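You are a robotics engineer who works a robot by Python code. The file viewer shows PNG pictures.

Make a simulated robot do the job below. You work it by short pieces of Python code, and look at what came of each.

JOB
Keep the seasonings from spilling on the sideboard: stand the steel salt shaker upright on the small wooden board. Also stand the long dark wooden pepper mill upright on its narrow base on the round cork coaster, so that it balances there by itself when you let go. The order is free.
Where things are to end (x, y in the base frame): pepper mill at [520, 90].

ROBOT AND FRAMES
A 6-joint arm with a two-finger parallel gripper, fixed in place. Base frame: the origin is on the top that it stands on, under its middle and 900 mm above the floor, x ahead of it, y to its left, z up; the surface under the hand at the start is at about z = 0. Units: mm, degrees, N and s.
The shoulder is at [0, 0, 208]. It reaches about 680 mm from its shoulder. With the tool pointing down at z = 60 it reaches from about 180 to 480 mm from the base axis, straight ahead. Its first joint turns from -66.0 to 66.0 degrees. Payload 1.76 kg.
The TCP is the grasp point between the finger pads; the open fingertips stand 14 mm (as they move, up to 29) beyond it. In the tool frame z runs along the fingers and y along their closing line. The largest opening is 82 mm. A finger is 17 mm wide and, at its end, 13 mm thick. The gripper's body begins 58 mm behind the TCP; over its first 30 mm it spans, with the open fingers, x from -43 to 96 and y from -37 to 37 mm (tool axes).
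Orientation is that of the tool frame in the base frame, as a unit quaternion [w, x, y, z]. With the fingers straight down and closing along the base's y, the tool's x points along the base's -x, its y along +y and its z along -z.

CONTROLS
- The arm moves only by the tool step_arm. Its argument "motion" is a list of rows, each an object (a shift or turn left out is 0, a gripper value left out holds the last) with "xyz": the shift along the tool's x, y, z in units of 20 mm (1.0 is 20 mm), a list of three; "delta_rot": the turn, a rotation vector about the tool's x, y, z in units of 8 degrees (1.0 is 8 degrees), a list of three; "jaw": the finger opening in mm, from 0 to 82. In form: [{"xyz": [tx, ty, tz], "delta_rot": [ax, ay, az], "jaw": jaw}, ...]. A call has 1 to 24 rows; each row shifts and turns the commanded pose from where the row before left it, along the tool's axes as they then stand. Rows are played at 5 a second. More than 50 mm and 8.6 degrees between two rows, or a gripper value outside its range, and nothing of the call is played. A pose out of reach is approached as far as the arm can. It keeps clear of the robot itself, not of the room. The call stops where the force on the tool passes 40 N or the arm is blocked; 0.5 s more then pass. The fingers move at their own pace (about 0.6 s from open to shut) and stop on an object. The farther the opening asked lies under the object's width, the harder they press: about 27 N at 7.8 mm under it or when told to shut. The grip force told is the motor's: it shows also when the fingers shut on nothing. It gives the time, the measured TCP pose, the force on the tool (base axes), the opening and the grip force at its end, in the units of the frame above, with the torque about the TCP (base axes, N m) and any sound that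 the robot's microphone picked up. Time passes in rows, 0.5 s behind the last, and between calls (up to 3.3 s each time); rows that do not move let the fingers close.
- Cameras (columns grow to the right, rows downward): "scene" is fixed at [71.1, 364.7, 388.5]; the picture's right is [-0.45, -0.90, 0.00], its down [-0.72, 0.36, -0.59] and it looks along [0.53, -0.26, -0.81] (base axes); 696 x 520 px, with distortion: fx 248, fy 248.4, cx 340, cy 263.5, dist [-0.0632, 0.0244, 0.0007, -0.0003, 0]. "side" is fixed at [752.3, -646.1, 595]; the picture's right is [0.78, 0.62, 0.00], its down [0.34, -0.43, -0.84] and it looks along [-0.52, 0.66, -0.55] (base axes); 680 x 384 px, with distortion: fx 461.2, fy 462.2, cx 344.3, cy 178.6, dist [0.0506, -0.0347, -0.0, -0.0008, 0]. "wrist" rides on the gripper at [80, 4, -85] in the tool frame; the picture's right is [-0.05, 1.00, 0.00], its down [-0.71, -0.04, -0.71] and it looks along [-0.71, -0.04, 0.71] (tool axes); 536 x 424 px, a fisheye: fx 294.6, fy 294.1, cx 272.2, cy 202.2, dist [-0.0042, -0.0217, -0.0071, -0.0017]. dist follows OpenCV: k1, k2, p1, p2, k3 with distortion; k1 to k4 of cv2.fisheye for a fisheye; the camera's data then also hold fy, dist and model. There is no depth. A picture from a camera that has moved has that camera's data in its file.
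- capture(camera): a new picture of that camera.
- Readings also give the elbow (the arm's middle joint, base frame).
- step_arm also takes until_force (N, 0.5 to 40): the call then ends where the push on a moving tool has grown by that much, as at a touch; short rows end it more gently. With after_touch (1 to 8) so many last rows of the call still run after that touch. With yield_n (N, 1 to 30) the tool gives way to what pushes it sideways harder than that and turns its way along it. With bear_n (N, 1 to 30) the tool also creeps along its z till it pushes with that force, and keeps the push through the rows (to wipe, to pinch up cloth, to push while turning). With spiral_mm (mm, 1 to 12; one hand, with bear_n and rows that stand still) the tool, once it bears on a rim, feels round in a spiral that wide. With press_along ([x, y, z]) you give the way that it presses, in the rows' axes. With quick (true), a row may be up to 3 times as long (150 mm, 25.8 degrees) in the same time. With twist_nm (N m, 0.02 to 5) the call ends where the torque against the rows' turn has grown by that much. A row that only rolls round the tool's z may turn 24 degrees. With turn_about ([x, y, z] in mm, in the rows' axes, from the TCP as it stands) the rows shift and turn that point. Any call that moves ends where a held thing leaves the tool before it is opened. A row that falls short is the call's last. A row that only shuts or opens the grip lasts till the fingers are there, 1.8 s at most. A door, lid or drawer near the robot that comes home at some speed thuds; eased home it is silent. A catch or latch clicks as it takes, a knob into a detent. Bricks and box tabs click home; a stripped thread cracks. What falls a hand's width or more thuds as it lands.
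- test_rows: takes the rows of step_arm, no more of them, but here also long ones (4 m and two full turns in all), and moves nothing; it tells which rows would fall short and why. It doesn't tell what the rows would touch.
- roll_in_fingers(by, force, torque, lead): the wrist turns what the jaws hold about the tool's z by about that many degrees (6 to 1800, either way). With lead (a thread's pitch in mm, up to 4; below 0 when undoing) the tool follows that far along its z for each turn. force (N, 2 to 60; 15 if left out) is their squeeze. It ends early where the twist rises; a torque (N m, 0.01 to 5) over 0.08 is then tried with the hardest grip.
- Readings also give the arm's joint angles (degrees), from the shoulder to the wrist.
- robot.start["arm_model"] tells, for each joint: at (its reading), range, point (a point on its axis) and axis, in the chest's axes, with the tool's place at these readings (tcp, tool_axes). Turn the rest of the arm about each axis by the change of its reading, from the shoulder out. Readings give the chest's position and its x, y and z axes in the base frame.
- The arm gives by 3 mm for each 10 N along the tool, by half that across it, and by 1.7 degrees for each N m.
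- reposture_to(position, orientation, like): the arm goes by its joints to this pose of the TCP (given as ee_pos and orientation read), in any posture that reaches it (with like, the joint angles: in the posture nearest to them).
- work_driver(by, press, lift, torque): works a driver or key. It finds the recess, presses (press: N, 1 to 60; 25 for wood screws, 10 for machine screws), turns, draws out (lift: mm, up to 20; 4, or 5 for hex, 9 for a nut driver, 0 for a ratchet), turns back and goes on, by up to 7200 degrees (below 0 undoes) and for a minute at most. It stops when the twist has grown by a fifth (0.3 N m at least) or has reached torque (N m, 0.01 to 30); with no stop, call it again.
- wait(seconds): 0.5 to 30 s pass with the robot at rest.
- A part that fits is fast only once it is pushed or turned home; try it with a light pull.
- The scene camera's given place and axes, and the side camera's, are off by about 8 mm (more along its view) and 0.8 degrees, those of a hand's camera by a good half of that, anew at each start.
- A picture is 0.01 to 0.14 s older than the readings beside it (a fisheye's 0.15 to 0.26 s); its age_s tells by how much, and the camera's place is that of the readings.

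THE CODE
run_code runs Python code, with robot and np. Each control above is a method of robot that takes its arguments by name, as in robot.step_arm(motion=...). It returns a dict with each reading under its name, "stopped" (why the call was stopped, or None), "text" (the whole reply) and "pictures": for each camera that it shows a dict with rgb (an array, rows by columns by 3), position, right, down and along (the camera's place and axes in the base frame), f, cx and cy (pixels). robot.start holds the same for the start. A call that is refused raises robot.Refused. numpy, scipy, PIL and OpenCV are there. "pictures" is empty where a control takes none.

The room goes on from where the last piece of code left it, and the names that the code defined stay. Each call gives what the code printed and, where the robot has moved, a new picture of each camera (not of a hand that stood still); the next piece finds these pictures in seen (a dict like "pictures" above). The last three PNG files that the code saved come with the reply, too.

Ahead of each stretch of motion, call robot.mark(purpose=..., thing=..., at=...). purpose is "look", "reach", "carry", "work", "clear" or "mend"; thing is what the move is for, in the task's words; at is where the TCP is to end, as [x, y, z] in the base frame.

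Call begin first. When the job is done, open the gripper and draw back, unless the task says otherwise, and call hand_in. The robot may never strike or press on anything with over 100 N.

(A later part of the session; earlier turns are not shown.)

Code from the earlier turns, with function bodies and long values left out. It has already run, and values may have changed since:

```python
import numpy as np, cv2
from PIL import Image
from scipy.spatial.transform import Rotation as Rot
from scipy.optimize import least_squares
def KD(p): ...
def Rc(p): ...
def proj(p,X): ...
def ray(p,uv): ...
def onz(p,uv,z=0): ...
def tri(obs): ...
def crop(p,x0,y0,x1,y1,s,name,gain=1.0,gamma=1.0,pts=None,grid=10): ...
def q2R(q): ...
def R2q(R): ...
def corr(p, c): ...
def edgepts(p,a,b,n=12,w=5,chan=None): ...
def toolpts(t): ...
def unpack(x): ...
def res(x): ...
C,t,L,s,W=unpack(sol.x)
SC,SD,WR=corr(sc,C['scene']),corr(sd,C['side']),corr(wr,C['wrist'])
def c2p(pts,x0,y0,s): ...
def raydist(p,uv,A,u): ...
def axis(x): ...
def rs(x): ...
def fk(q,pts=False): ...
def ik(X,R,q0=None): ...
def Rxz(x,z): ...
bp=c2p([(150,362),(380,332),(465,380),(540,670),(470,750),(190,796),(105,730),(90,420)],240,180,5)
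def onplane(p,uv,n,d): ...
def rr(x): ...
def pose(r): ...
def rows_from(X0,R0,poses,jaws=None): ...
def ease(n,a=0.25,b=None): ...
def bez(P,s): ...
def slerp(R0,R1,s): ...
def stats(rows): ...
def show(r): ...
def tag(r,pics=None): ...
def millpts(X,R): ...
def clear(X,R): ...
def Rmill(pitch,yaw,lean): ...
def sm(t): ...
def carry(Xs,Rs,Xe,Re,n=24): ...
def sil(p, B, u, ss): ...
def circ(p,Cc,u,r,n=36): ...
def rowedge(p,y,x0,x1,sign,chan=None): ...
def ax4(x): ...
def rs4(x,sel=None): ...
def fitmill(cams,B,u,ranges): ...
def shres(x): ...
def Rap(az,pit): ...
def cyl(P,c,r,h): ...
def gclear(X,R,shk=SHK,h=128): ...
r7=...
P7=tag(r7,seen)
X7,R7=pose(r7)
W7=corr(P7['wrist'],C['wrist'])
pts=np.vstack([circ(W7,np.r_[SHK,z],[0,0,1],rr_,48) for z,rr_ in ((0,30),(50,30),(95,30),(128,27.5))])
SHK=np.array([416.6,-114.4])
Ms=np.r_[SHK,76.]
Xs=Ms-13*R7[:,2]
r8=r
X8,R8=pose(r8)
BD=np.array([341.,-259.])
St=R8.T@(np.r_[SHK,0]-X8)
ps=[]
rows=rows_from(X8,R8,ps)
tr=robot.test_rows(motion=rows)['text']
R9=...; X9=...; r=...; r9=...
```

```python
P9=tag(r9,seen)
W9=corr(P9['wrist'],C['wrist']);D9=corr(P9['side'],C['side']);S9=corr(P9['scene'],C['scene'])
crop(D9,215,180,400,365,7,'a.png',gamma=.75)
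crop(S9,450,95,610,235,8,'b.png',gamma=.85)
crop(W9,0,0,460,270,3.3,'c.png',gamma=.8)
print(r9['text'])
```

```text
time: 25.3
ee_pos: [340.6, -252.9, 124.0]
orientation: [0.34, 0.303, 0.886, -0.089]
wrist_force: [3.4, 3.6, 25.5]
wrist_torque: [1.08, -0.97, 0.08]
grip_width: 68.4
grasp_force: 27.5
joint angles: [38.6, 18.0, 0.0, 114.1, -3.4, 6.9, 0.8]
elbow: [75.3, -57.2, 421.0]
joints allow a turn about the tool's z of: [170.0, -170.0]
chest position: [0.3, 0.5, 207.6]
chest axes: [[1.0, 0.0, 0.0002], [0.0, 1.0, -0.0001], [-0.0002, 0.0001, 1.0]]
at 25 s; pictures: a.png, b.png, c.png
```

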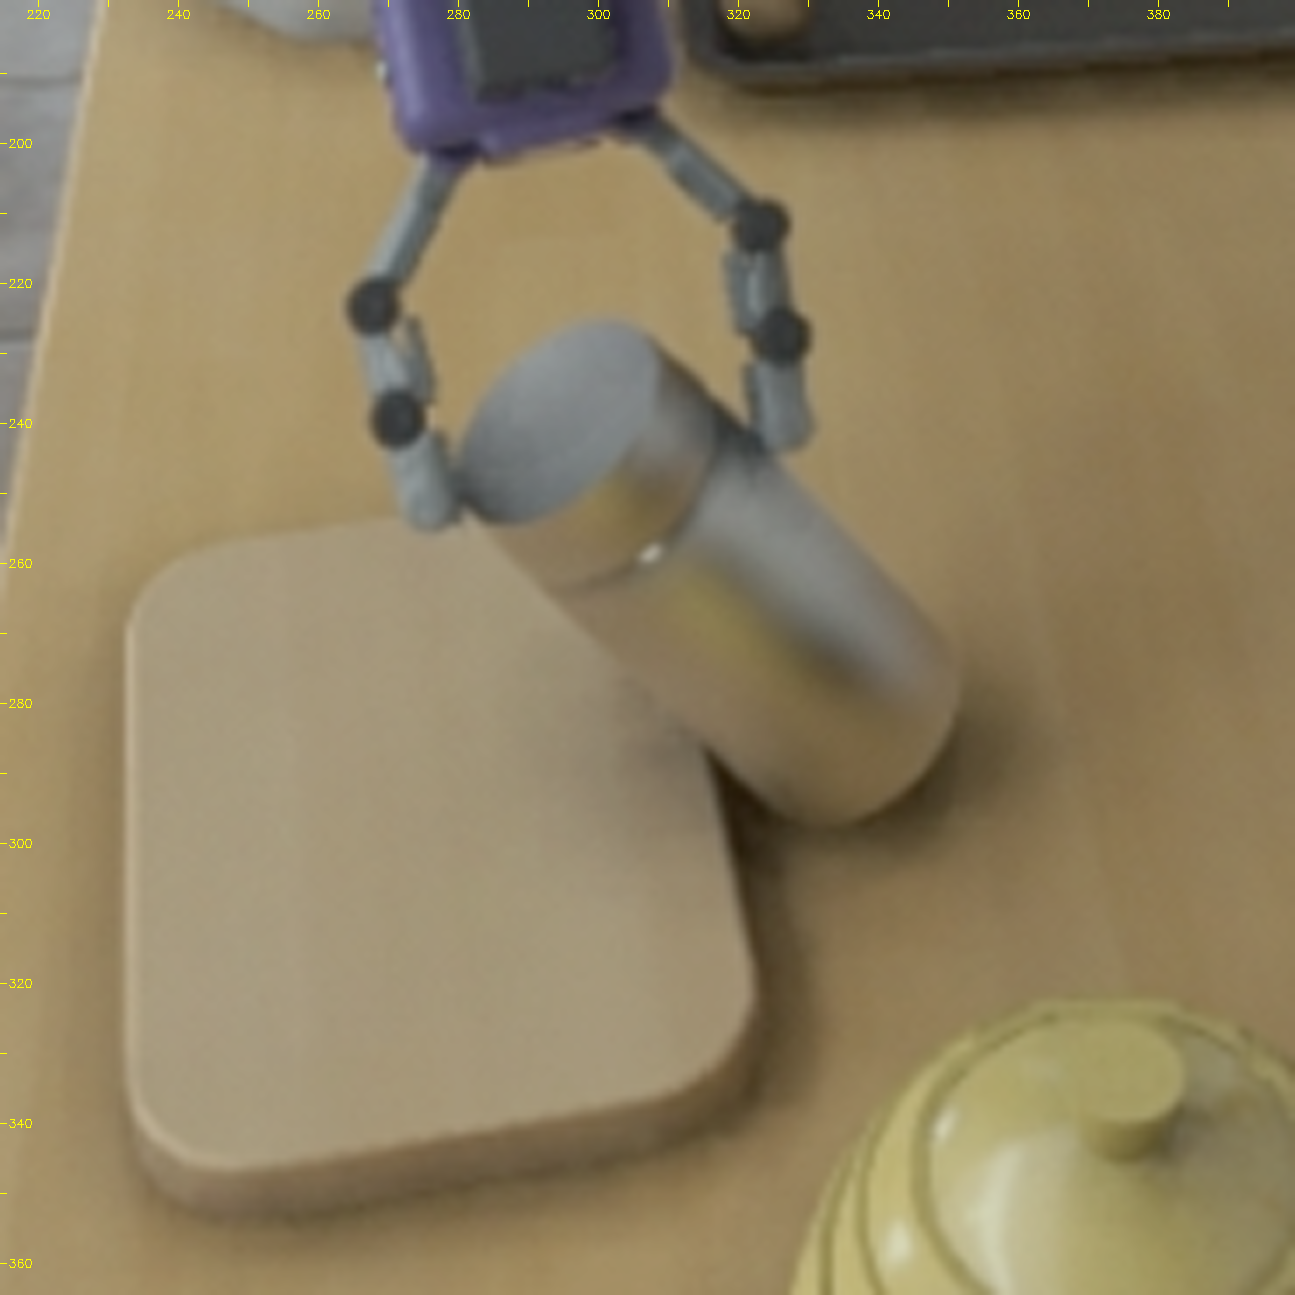

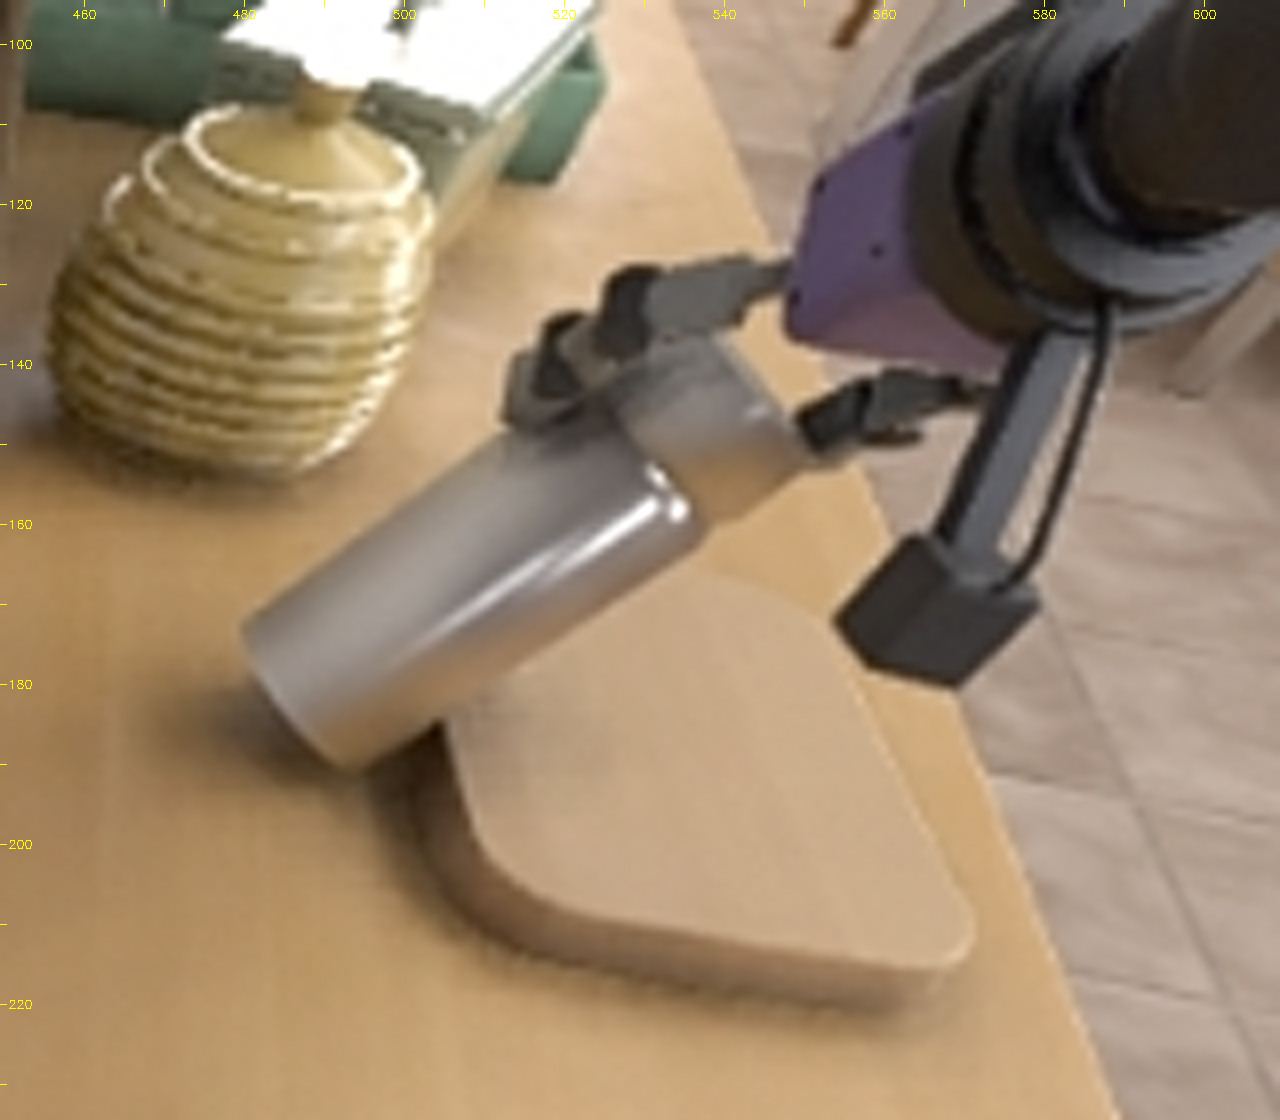

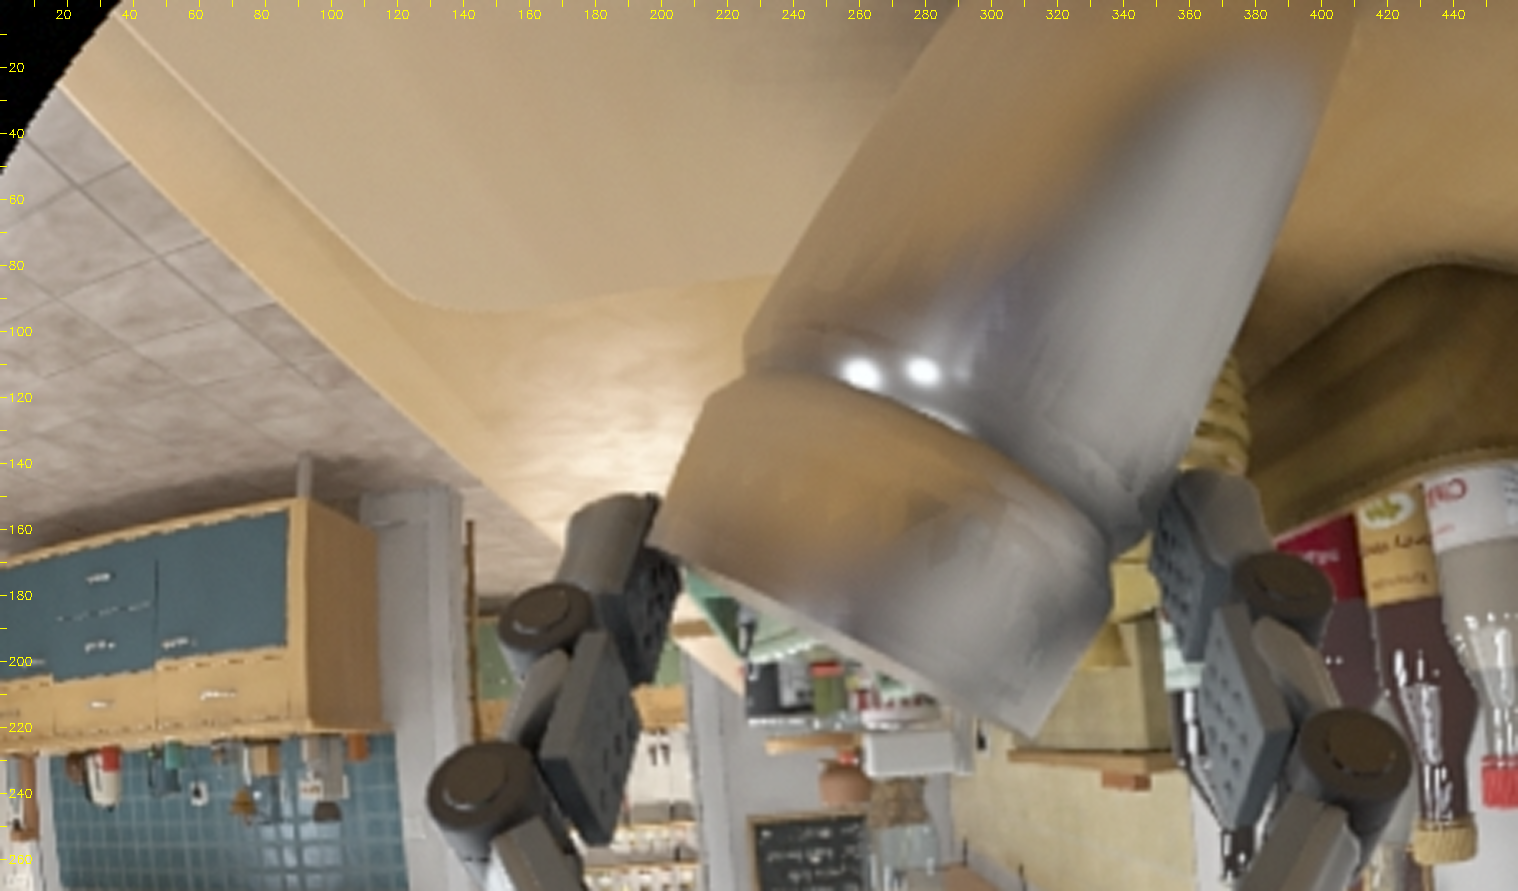

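```python
# outline points of the body (r), top disc points
body=[(W9,c2p([(940,5),(880,100),(820,195),(765,290)],0,0,3.3)),(W9,c2p([(1355,20),(1310,150),(1262,280),(1200,410)],0,0,3.3)),
      (D9,c2p([(580,620),(650,692),(740,778)],215,180,7)),(D9,c2p([(810,490),(870,553),(930,620)],215,180,7)),
      (S9,c2p([(260,613),(370,528),(480,447)],450,95,8)),(S9,c2p([(390,752),(520,668),(670,567)],450,95,8))]
top=[(D9,c2p([(461,470),(480,410),(540,347),(605,320),(650,345),(655,400),(600,472),(520,520),(475,510)],215,180,7)),(W9,c2p([(655,530),(1030,736),(850,652)],0,0,3.3))]
bot=[(D9,c2p([(790,812),(840,824),(900,797),(945,740),(962,685)],215,180,7)),(S9,c2p([(243,632),(280,700),(345,769)],450,95,8))]
def shax(x):
    t,a=np.radians(x[3]),np.radians(x[4]); return np.array(x[:3]),np.array([np.sin(t)*np.cos(a),np.sin(t)*np.sin(a),np.cos(t)])
def cdist(p,q,Cc,u,r):
    c=circ(p,Cc,u,r,720); return np.min(np.linalg.norm(c[None]-q[:,None],axis=2),1)
def fs(x):
    B,uu=shax(x);o=[]
    for p,q in body: o+=list(np.abs(raydist(p,q,B,uu)[1])-x[5])
    for p,q in top: o+=list(cdist(p,q,B+x[6]*uu,uu,x[7])*(1.2 if p is D9 else .5))
    for p,q in bot: o+=list(cdist(p,q,B+1*uu,uu,x[5]-.5)*1.2)
    o+=[(x[6]-128)/2,(x[5]-29.7)/1]
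    return np.array(o)
f9=least_squares(fs,[390,-200,18,37,230,29.7,128,27.5],loss='soft_l1',diff_step=1e-3)
Bs,us=shax(f9.x);print(f9.x,f9.fun)
lowdir=np.array([0,0,-1.])-us*(-us[2]);lowdir/=np.linalg.norm(lowdir)
PV=Bs+f9.x[5]*lowdir;print('pivot',PV,'top',Bs+128*us)
print('tool frame: base',R9.T@(Bs-X9),'axis',100*R9.T@us,'top',R9.T@(Bs+f9.x[6]*us-X9),'top low edge',R9.T@(Bs+f9.x[6]*us+27.5*lowdir-X9))
for sy in (1,-1):
    for x_ in (-8.5,0,8.5):
        for z_ in (21,10,1):
            Pp=X9+R9@[x_,sy*34.2,z_];d=Pp-Bs;s=d@us;print(sy,x_,z_,Pp,'s',round(s,1),'r',round(np.linalg.norm(d-s*us),1))
b9=c2p([(215,545),(390,518),(715,780),(755,980),(650,1100),(240,1167),(128,1080),(127,640)],215,180,7)
print(onz(D9,b9,16));print(onz(SD,bp,16))
F=np.array(r9['wrist_force']);T=1000*np.array(r9['wrist_torque']);print('moment about pivot',T+np.cross(X9-PV,F))
```

```text
[ 380.  -205.7   11.8   31.7  233.9   29.7  131.3   27.2] [ 2.2  1.4  1.2  0.8 -2.8 -2.1 -1.4 -2.2 -1.9 -0.9 -0.6  1.4  1.4  0.8
 -0.2  0.2 -0.3 -0.5  0.2 -0.   2.   1.9  1.6  0.3  0.7  1.7  0.2  0.3
  0.8  1.5  2.8  2.7  1.1  0.9  1.7  1.7  2.   0.5  1.4  0.8  1.6 -0. ]
pivot [ 365.2 -226.1   -3.8] top [ 340.4 -260.   120.7]
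tool frame: base [73.  55.9 88.9] axis [-58.  -48.4 -65.6] top [-3.  -7.6  2.8] top low edge [  5.5 -31.6  13. ]
1 -8.5 21 [ 377.5 -237.2  115.4] s 102.3 r 35.6
1 -8.5 10 [ 371.5 -233.2  123.7] s 109.5 r 36.8
1 -8.5 1 [ 366.5 -229.9  130.5] s 115.4 r 39.1
1 0 21 [ 372.5 -233.2  109.8] s 97.4 r 30.6
1 0 10 [ 366.5 -229.2  118.1] s 104.6 r 33.1
1 0 1 [ 361.6 -225.9  124.9] s 110.5 r 36.4
1 8.5 21 [ 367.6 -229.1  104.3] s 92.4 r 26.5
1 8.5 10 [ 361.5 -225.1  112.5] s 99.7 r 30.5
1 8.5 1 [ 356.6 -221.8  119.3] s 105.6 r 34.9
-1 -8.5 21 [ 336.7 -292.   112.1] s 135.4 r 32.5
-1 -8.5 10 [ 330.6 -288.   120.4] s 142.6 r 25.7
-1 -8.5 1 [ 325.7 -284.7  127.2] s 148.5 r 21.1
-1 0 21 [ 331.7 -287.9  106.5] s 130.5 r 32.4
-1 0 10 [ 325.7 -283.9  114.8] s 137.7 r 27.0
-1 0 1 [ 320.7 -280.6  121.6] s 143.6 r 23.9
-1 8.5 21 [ 326.7 -283.9  101. ] s 125.5 r 33.8
-1 8.5 10 [ 320.7 -279.9  109.2] s 132.7 r 29.9
-1 8.5 1 [ 315.7 -276.6  116. ] s 138.6 r 28.1
[[ 212.3 -264.5   16. ]
 [ 240.7 -228.8   16. ]
 [ 370.2 -245.2   16. ]
 [ 417.2 -284.6   16. ]
 [ 420.6 -323.2   16. ]
 [ 364.  -389.5   16. ]
 [ 327.9 -389.5   16. ]
 [ 221.8 -301.7   16. ]]
[[ 236.4 -226.6   16. ]
 [ 292.5 -160.7   16. ]
 [ 335.  -161.2   16. ]
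 [ 440.9 -250.6   16. ]
 [ 443.3 -288.5   16. ]
 [ 387.8 -353.8   16. ]
 [ 349.4 -352.9   16. ]
 [ 242.2 -261.6   16. ]]
moment about pivot [-63.9  90.4  82.8]
at 25 s; pictures: none, as the robot has not moved
```

```python
Xc,Rcm=ps[-1]
el=np.array([np.cos(np.radians(53.5)),np.sin(np.radians(53.5)),0])
pp=[(Xc+el*32*s,Rcm) for s in ease(9,.25,.25)]
rows=rows_from(Xc,Rcm,pp);stats(rows)
robot.mark(purpose='mend',thing='salt shaker',at=[float(v) for v in Xc+el*70])
r=robot.step_arm(motion=rows);show(r);r10=r;Xc=pp[-1][0];print(Xc)
```

```text
n 9 max mm 4.7 max deg 0.0
{'stopped': None, 'time': 27.5, 'ee_pos': [356.7, -227.9, 118.1], 'orientation': [0.328, 0.299, 0.89, -0.101], 'wrist_force': [2.5, 3.0, 11.2], 'wrist_torque': [0.32, -0.27, 0.03], 'grip_width': 62.6, 'grasp_force': 26.5, 'joint angles': [30.5, 18.8, 0.0, 113.9, 3.4, 7.2, 5.1], 'elbow': [83.9, -49.6, 419.1], "joints allow a turn about the tool's z of": [160.0, -170.0]}
[ 355.2 -228.3  115.1]
at 27 s; pictures: scene, wrist, side
```

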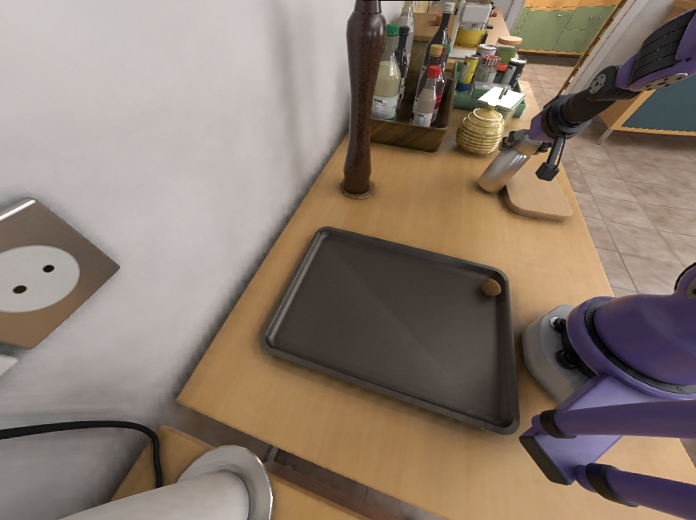

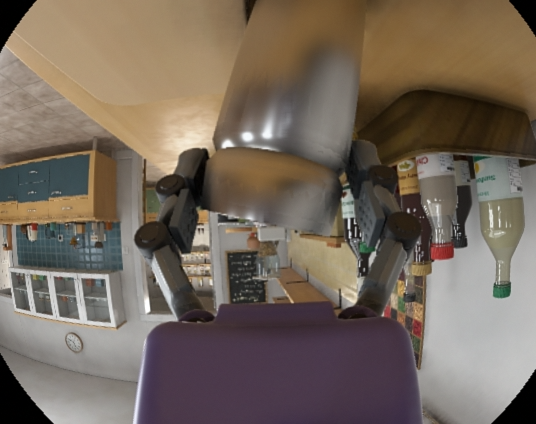

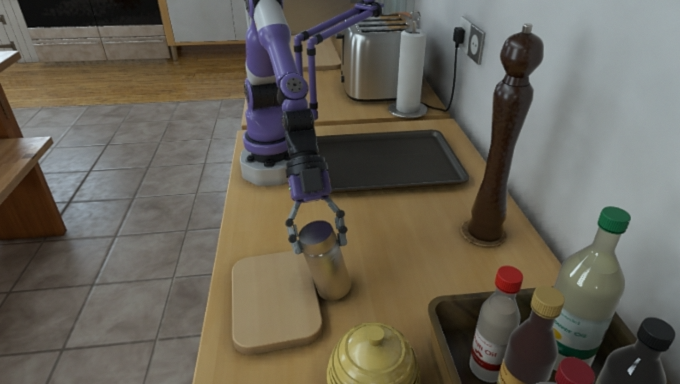

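```python
P10=tag(r10,seen);X10,R10=pose(r10)
W10=corr(P10['wrist'],C['wrist']);D10=corr(P10['side'],C['side']);S10=corr(P10['scene'],C['scene'])
def shpts(p,B,uu): return np.vstack([circ(p,B+s*uu,uu,r_,40) for s,r_ in ((0,29.7),(50,29.7),(98,29.7),(130,27.3))])
def tilted(t,az=233.9):
    B_,uu=shax([0,0,0,t,az]); ld=np.array([0,0,-1.])+uu*uu[2];ld/=np.linalg.norm(ld); return PV-29.7*ld,uu
B_,u_=tilted(16)
a=crop(D10,280,190,380,320,6,None,gamma=.75,pts=shpts(D10,B_,u_))
b=crop(S10,460,100,560,230,6,None,gamma=.85,pts=shpts(S10,B_,u_))
Image.fromarray(np.hstack([a,b])).save('a.png')
crop(W10,120,0,440,270,4,'c.png',gamma=.8,pts=shpts(W10,B_,u_))
```

```text
at 27 s; pictures: a.png, c.png
```

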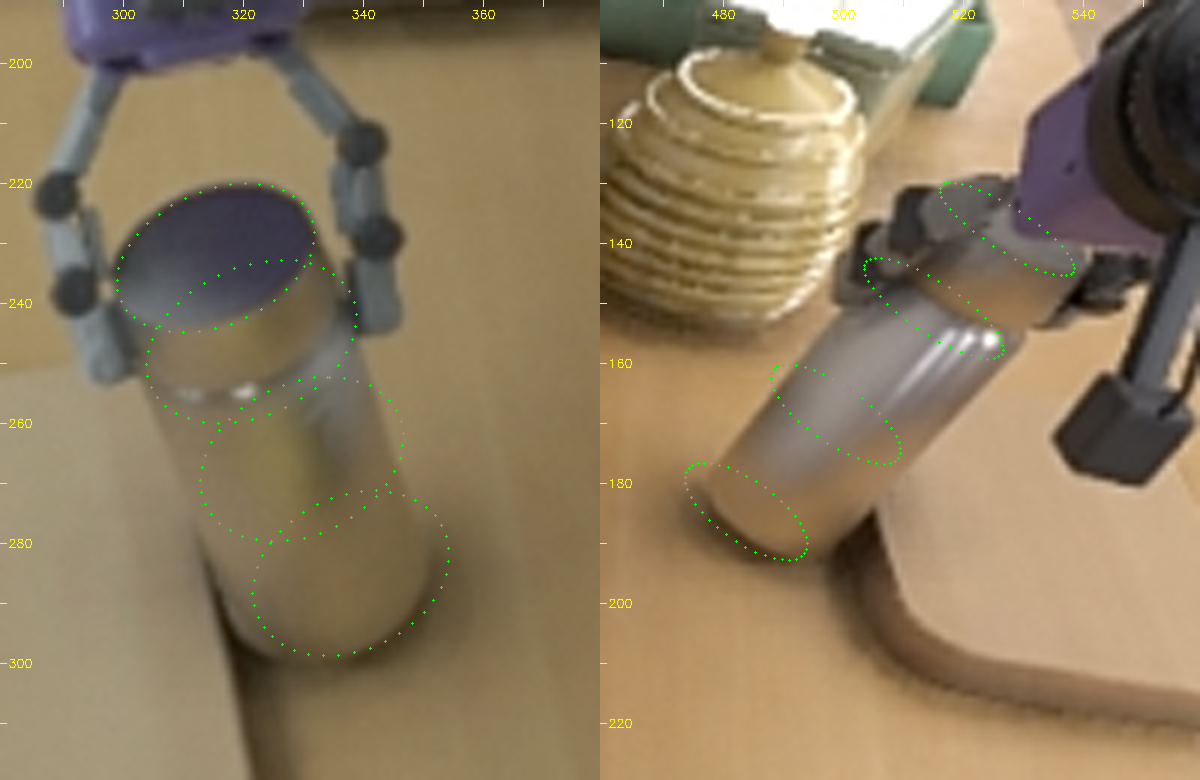

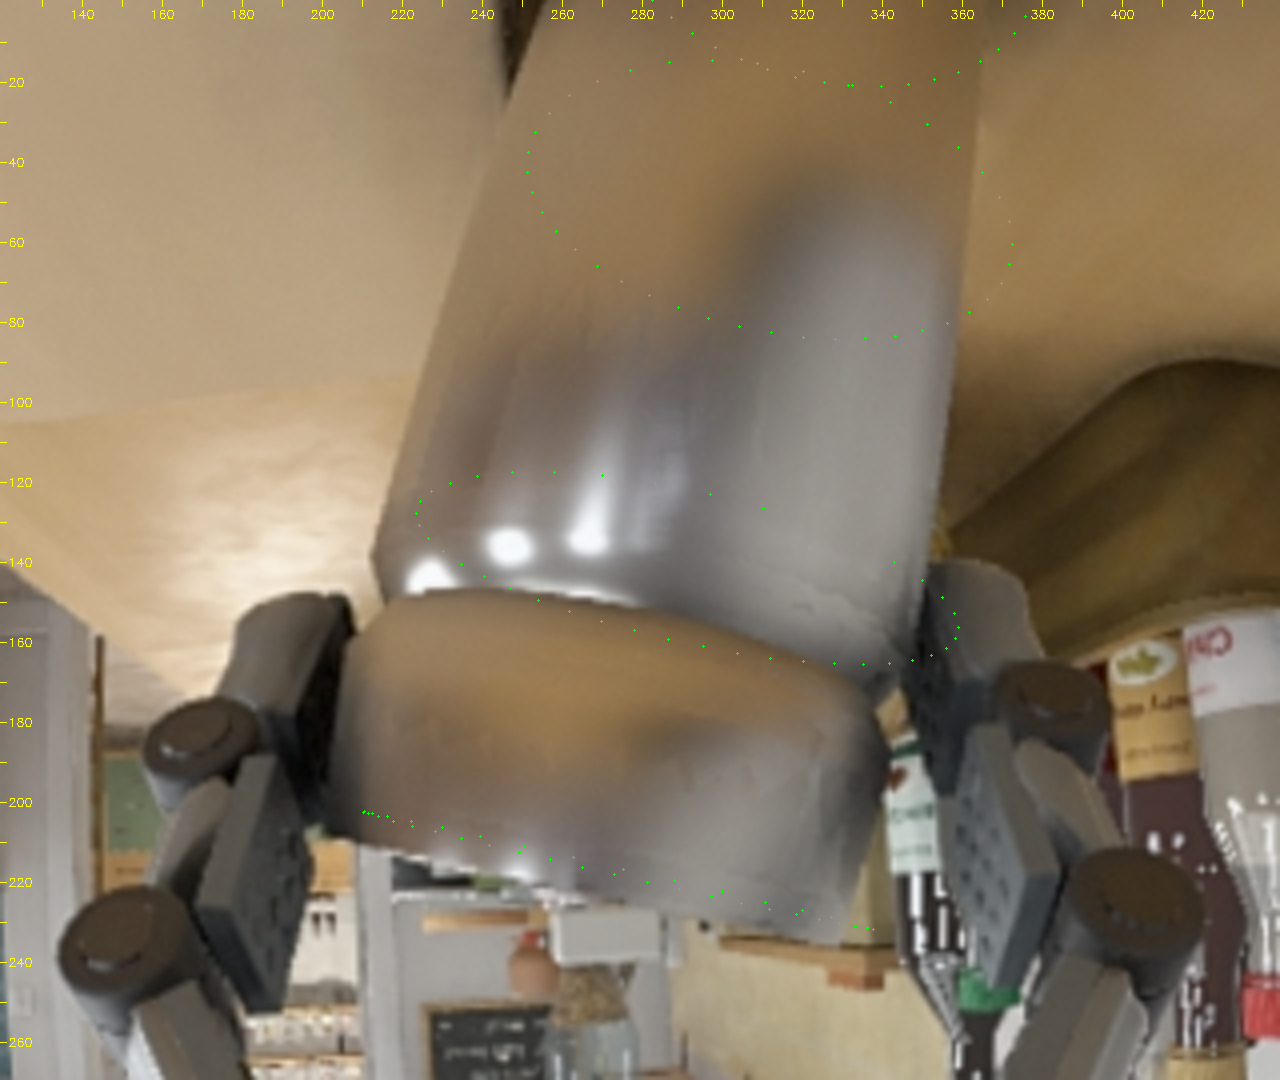

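```python
body=[(W10,c2p([(535,25),(487,180),(440,335),(390,500)],120,0,4)),(W10,c2p([(982,60),(968,230),(950,400),(932,540)],120,0,4)),
      (D10,c2p([(152,405),(180,480),(215,595)],280,190,6)),(D10,c2p([(375,355),(402,440),(425,520)],280,190,6)),
      (S10,c2p([(112,470),(170,395),(228,322)],460,100,6)),(S10,c2p([(275,508),(340,432),(400,362)],460,100,6))]
top=[(D10,c2p([(115,275),(150,222),(230,184),(290,195),(315,235),(270,305),(180,331)],280,190,6)),(W10,c2p([(325,833),(840,945),(580,888)],120,0,4))]
bot=[(D10,c2p([(250,648),(320,662),(390,635),(430,575)],280,190,6)),(S10,c2p([(103,500),(150,543),(215,560)],460,100,6))]
f10=least_squares(fs,[375,-210,5,14,234,29.7,130,27.5],loss='soft_l1',diff_step=1e-3)
Bs,us=shax(f10.x);print(f10.x,f10.fun)
lowdir=np.array([0,0,-1.])+us*us[2];lowdir/=np.linalg.norm(lowdir);PV=Bs+29.7*lowdir
hd=-us.copy();hd[2]=0;hd/=np.linalg.norm(hd);Up=PV+29.7*hd;print('pivot',PV,'upright at',Up)
yl=Rcm[:,1].copy();yl[2]=0;yl/=np.linalg.norm(yl);er=np.array([yl[1],-yl[0],0])
print('lateral',(Up-Xc)@yl,'radial',(Up-Xc)@er,yl)
```

```text
[ 377.8 -207.9    2.    13.8  237.3   29.6  132.7   28.9] [-0.8 -0.8 -0.4  0.5 -0.1 -0.5 -0.7 -0.8 -1.4 -0.8  2.3  3.9  3.5  2.5
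 -1.6 -0.8 -0.5  2.5  0.8 -0.6  1.   0.9  0.3  0.1  0.1  0.1  0.5  0.6
  1.2  0.1  1.2  0.3  0.7  1.1  0.   0.5  0.1  2.4 -0.1]
pivot [ 362.2 -232.2   -5.1] upright at [ 378.3 -207.2   -5.1]
lateral 30.74556775122619 radial 5.722127997020425 [0.6 0.8 0. ]
at 27 s; pictures: none, as the robot has not moved
```

```python
pp=[(Xc+yl*31*s,Rcm) for s in ease(9,.25,.25)]
rows=rows_from(Xc,Rcm,pp)+[{},{},{}];stats(rows[:-3])
robot.mark(purpose='mend',thing='salt shaker',at=[float(v) for v in pp[-1][0]])
rows=rows[:-3]+[{'xyz':[0,0,0]}]*3
r=robot.step_arm(motion=rows);show(r);r11=r;Xc=pp[-1][0];print(Xc)
```

```text
n 9 max mm 4.6 max deg 0.0
{'stopped': None, 'time': 29.9, 'ee_pos': [373.6, -202.7, 113.8], 'orientation': [0.321, 0.297, 0.893, -0.108], 'wrist_force': [-1.1, -0.4, -0.1], 'mean force': [-0.68, -0.12, -0.01], 'wrist_torque': [-0.06, 0.12, -0.03], 'grip_width': 56.4, 'grasp_force': 26.7, 'joint angles': [23.4, 20.6, 0.0, 112.4, 8.8, 8.1, 9.2], 'elbow': [91.8, -37.8, 415.6], "joints allow a turn about the tool's z of": [160.0, -180.0]}
[ 373.8 -203.5  115.1]
at 30 s; pictures: scene, wrist, side
```

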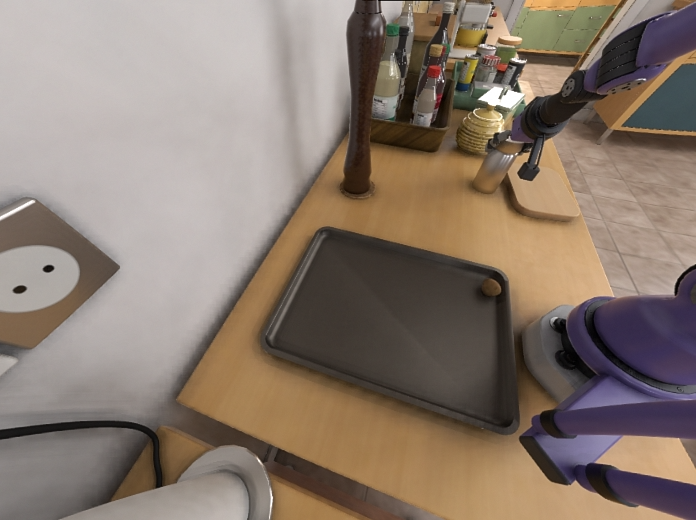

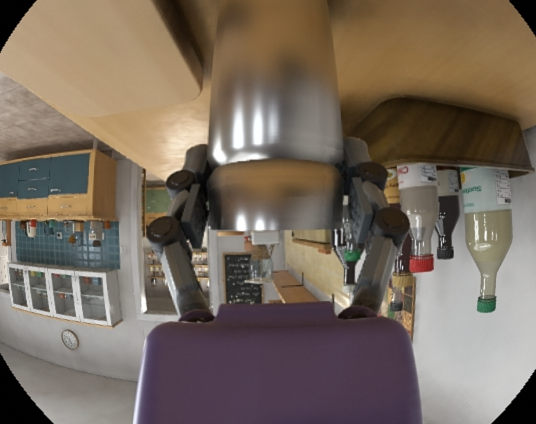

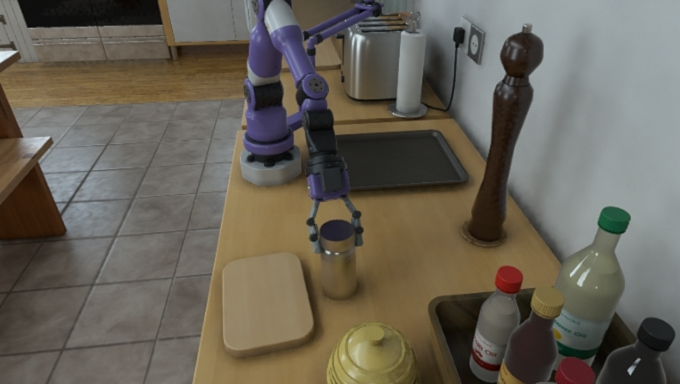

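```python
P11=tag(r11,seen);X11,R11=pose(r11)
W11=corr(P11['wrist'],C['wrist']);D11=corr(P11['side'],C['side']);S11=corr(P11['scene'],C['scene'])
def rrect(x,z=16,n=10):
    cx,cy,th,a,b,rc=x; P=[]
    for k,(sx,sy) in enumerate(((1,1),(-1,1),(-1,-1),(1,-1))):
        for t in np.linspace(0,np.pi/2,n)+k*np.pi/2: P.append((sx*(a-rc)+rc*np.cos(t),sy*(b-rc)+rc*np.sin(t)))
    P=np.array(P);Q=[]
    for i in range(len(P)):
        m=max(1,int(np.linalg.norm(P[(i+1)%len(P)]-P[i])/5))
        for j in range(m): Q.append(P[i]+(P[(i+1)%len(P)]-P[i])*j/m)
    P=np.array(Q);c,s=np.cos(np.radians(th)),np.sin(np.radians(th))
    return np.c_[P@np.array([[c,s],[-s,c]])+[cx,cy],np.full(len(P),z)]
def fitboard(pts,x0,free=6):
    def f(v):
        x=np.r_[v,x0[free:]];cx,cy,th,a,b,rc=x;c,s=np.cos(np.radians(th)),np.sin(np.radians(th))
        q=np.abs((pts[:,:2]-[cx,cy])@np.array([[c,-s],[s,c]]))-[a-rc,b-rc]
        return np.linalg.norm(np.maximum(q,0),axis=1)+np.minimum(q.max(1),0)-rc
    s=least_squares(f,np.array(x0[:free],float));return np.r_[s.x,x0[free:]],s.fun
bp0=c2p([(150,362),(260,346),(380,332),(440,342),(465,380),(502,520),(540,670),(525,720),(470,750),(330,773),(190,796),(130,780),(105,730),(97,570),(90,420),(108,380)],240,180,5)
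BD0,e=fitboard(onz(SD,bp0,16),[341,-258,-41,96,66,25]);print(BD0,e)
crop(D11,205,190,385,370,7,'a.png',gamma=.75,pts=np.vstack([proj(D11,rrect(BD0)),shpts(D11,np.array([378.3,-207.2,0]),np.array([0,0,1.]))]))
crop(W11,0,0,440,270,3.3,'c.png',gamma=.8,pts=shpts(W11,np.array([378.3,-207.2,0]),np.array([0,0,1.])))
```

```text
[ 340.9 -255.9  -40.3   99.1   68.5   26.9] [-0.1  0.4 -0.6 -0.2 -0.1  0.3  0.2 -0.3  0.1  0.1  0.2 -0.2 -0.  -0.
 -0.3  0.7]
at 30 s; pictures: a.png, c.png
```

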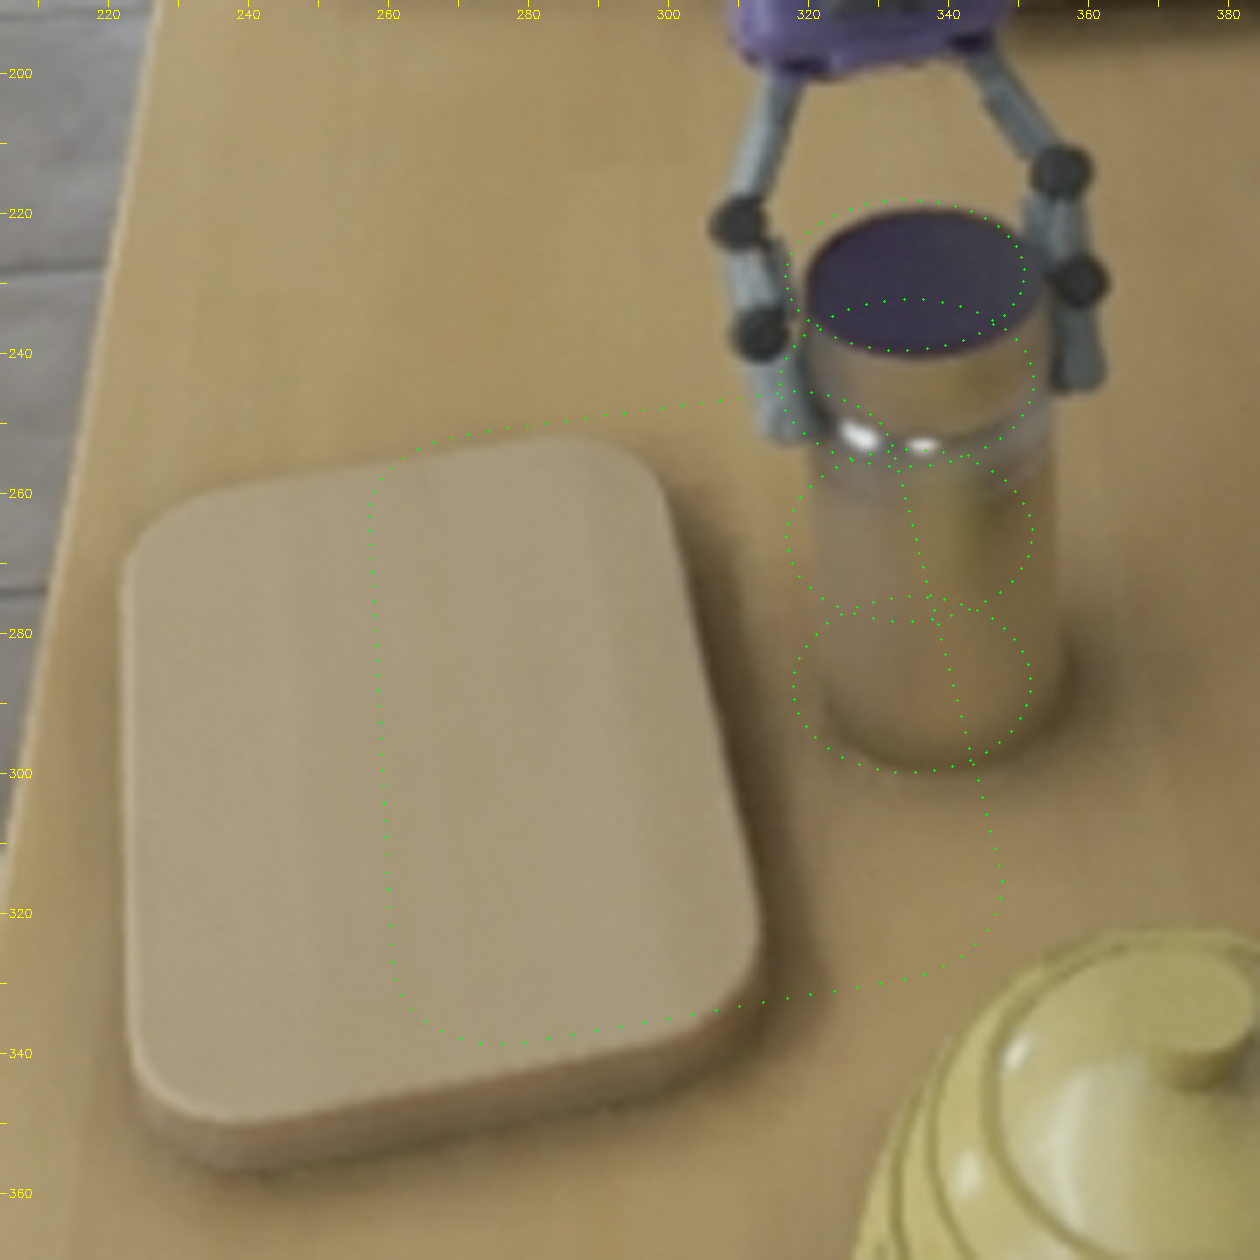

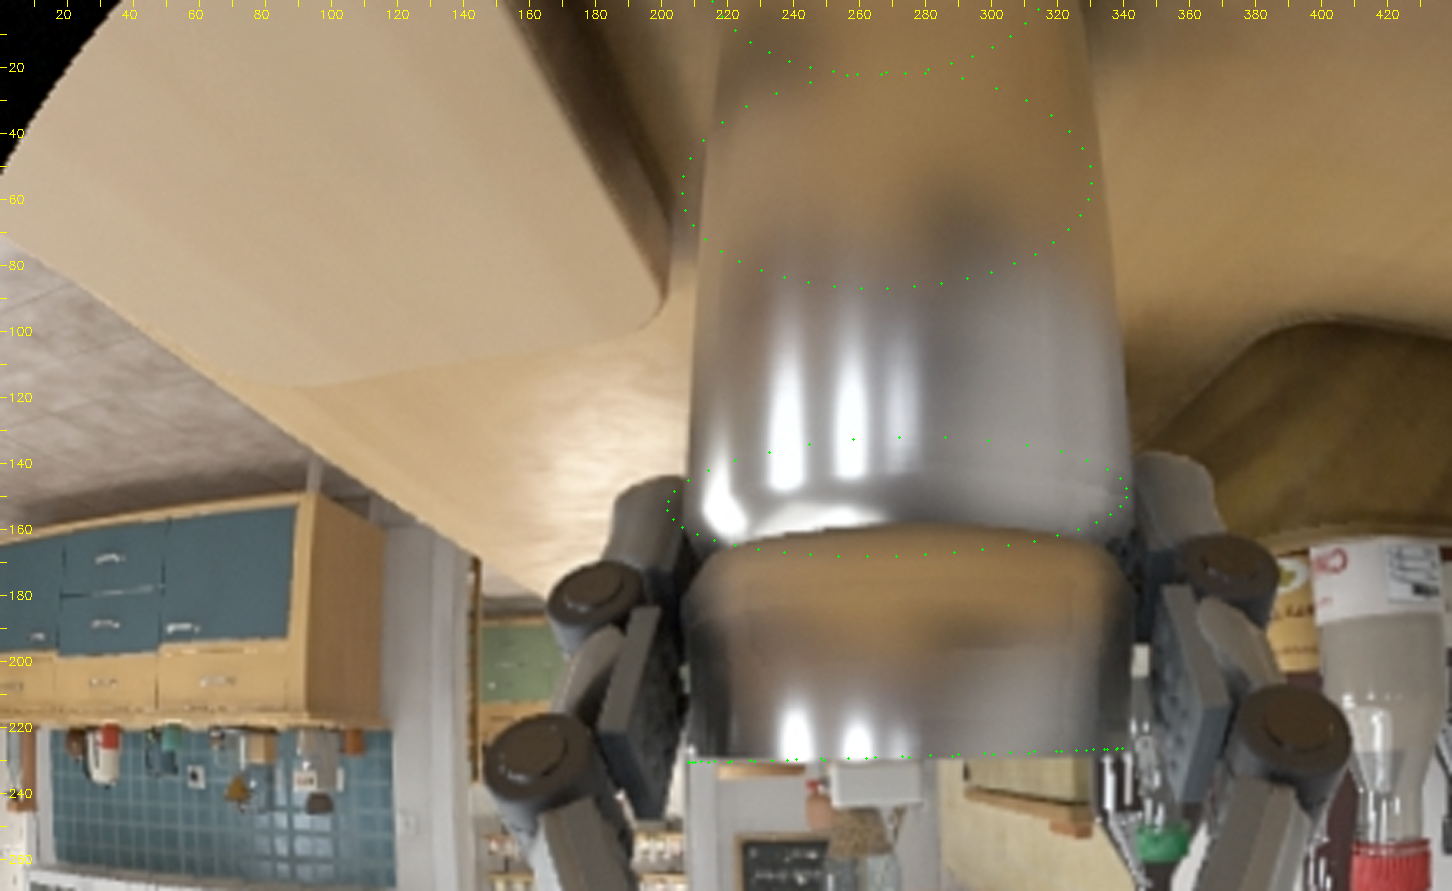

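```python
b11=c2p([(210,492),(380,460),(550,436),(630,455),(668,500),(715,710),(760,925),(745,975),(670,1030),(450,1082),(240,1121),(165,1105),(130,1040),(125,800),(121,590),(150,530)],205,190,7)
BD11,e=fitboard(onz(D11,b11,16),np.r_[310,-305,-40,BD0[3:]],3);print(BD11,e,'shift',BD11[:2]-BD0[:2],np.linalg.norm(BD11[:2]-BD0[:2]))
pp=[(Xc+np.array([0,0,1.])*i,Rcm) for i in range(1,8)]
rows=rows_from(Xc,Rcm,pp)+[{'xyz':[0,0,0]}]*4
rows[0]['jaw']=0
robot.mark(purpose='mend',thing='salt shaker',at=[float(v) for v in pp[-1][0]])
r=robot.step_arm(motion=rows);show(r);r12=r;Xc=pp[-1][0];print(Xc)
```

```text
[ 307.8 -305.2  -38.    99.1   68.5   26.9] [-0.3  1.2 -0.1 -1.7  0.9  0.8  0.2 -0.9 -1.4  0.4 -0.   0.4  0.   0.3
  0.4 -1.7] shift [-33.1 -49.3] 59.362786971389866
{'stopped': None, 'time': 32.2, 'ee_pos': [375.0, -202.7, 118.9], 'orientation': [0.323, 0.299, 0.892, -0.108], 'wrist_force': [0.4, 0.2, -2.0], 'mean force': [0.21, -0.28, -2.17], 'wrist_torque': [0.02, 0.04, -0.01], 'grip_width': 56.4, 'grasp_force': 26.7, 'joint angles': [23.6, 20.0, 0.0, 111.7, 8.6, 9.3, 9.0], 'elbow': [92.8, -42.0, 414.9], "joints allow a turn about the tool's z of": [160.0, -180.0]}
[ 373.8 -203.5  122.1]
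at 32 s; pictures: scene, wrist, side
```

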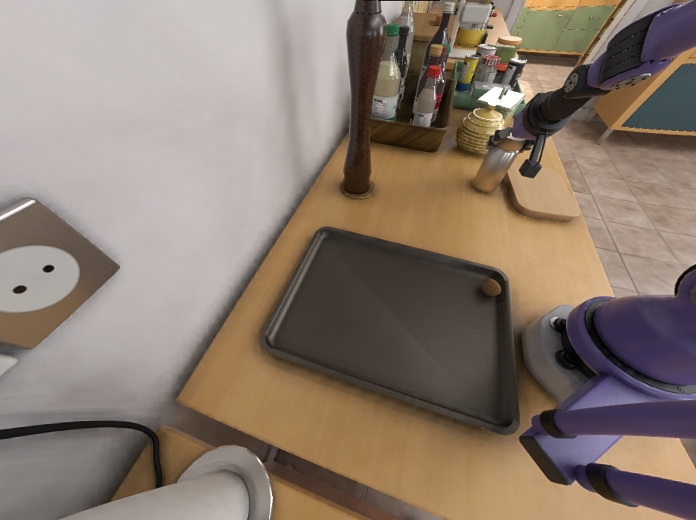

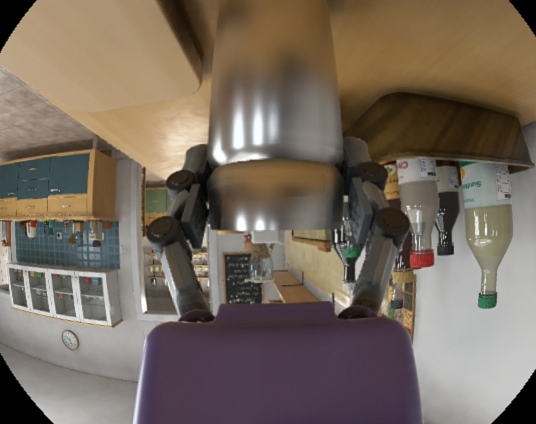

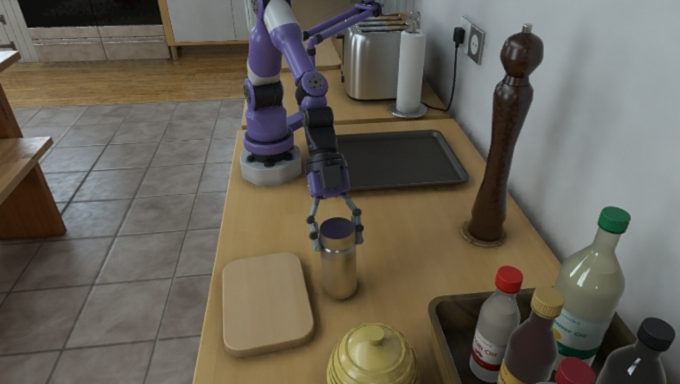

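```python
P12=tag(r12,seen);X12,R12=pose(r12)
def topedge(p,y0=215,y1=245):
    g=p['rgb'].astype(float).mean(2);from scipy.interpolate import CubicSpline
    out=[]
    for x0,x1,a,b,sg_ in ((222,232,y0,y1,1),(268,280,y0,y1,1),(300,312,y0,y1,1),(255,270,150,172,-1)):
        col=g[:,x0:x1].mean(1);ys=np.arange(a,b,.05);d=CubicSpline(np.arange(len(col)),col)(ys,1)*sg_;out.append(ys[np.argmax(d)])
    return np.round(out,2).tolist()
print(topedge(P11['wrist']),topedge(P12['wrist']))
w=robot.capture(camera='wrist');print(w.keys());pw=w['pictures']['wrist'];print(topedge(pw),w.get('time'))
Image.fromarray(np.hstack([crop(p,170,100,380,260,3,None,gamma=.8) for p in (P11['wrist'],P12['wrist'])])).save('a.png')
D12=corr(P12['side'],C['side'])
Image.fromarray(np.hstack([crop(p,300,200,380,310,8,None,gamma=.7) for p in (P11['side'],P12['side'])])).save('b.png')
```

```text
[229.35, 241.3, 241.5, 159.05] [229.85, 241.2, 242.7, 159.1]
dict_keys(['stopped', 'text', 'taken', 'pictures'])
[229.95, 241.15, 242.7, 159.1] None
at 32 s; pictures: a.png, b.png
```

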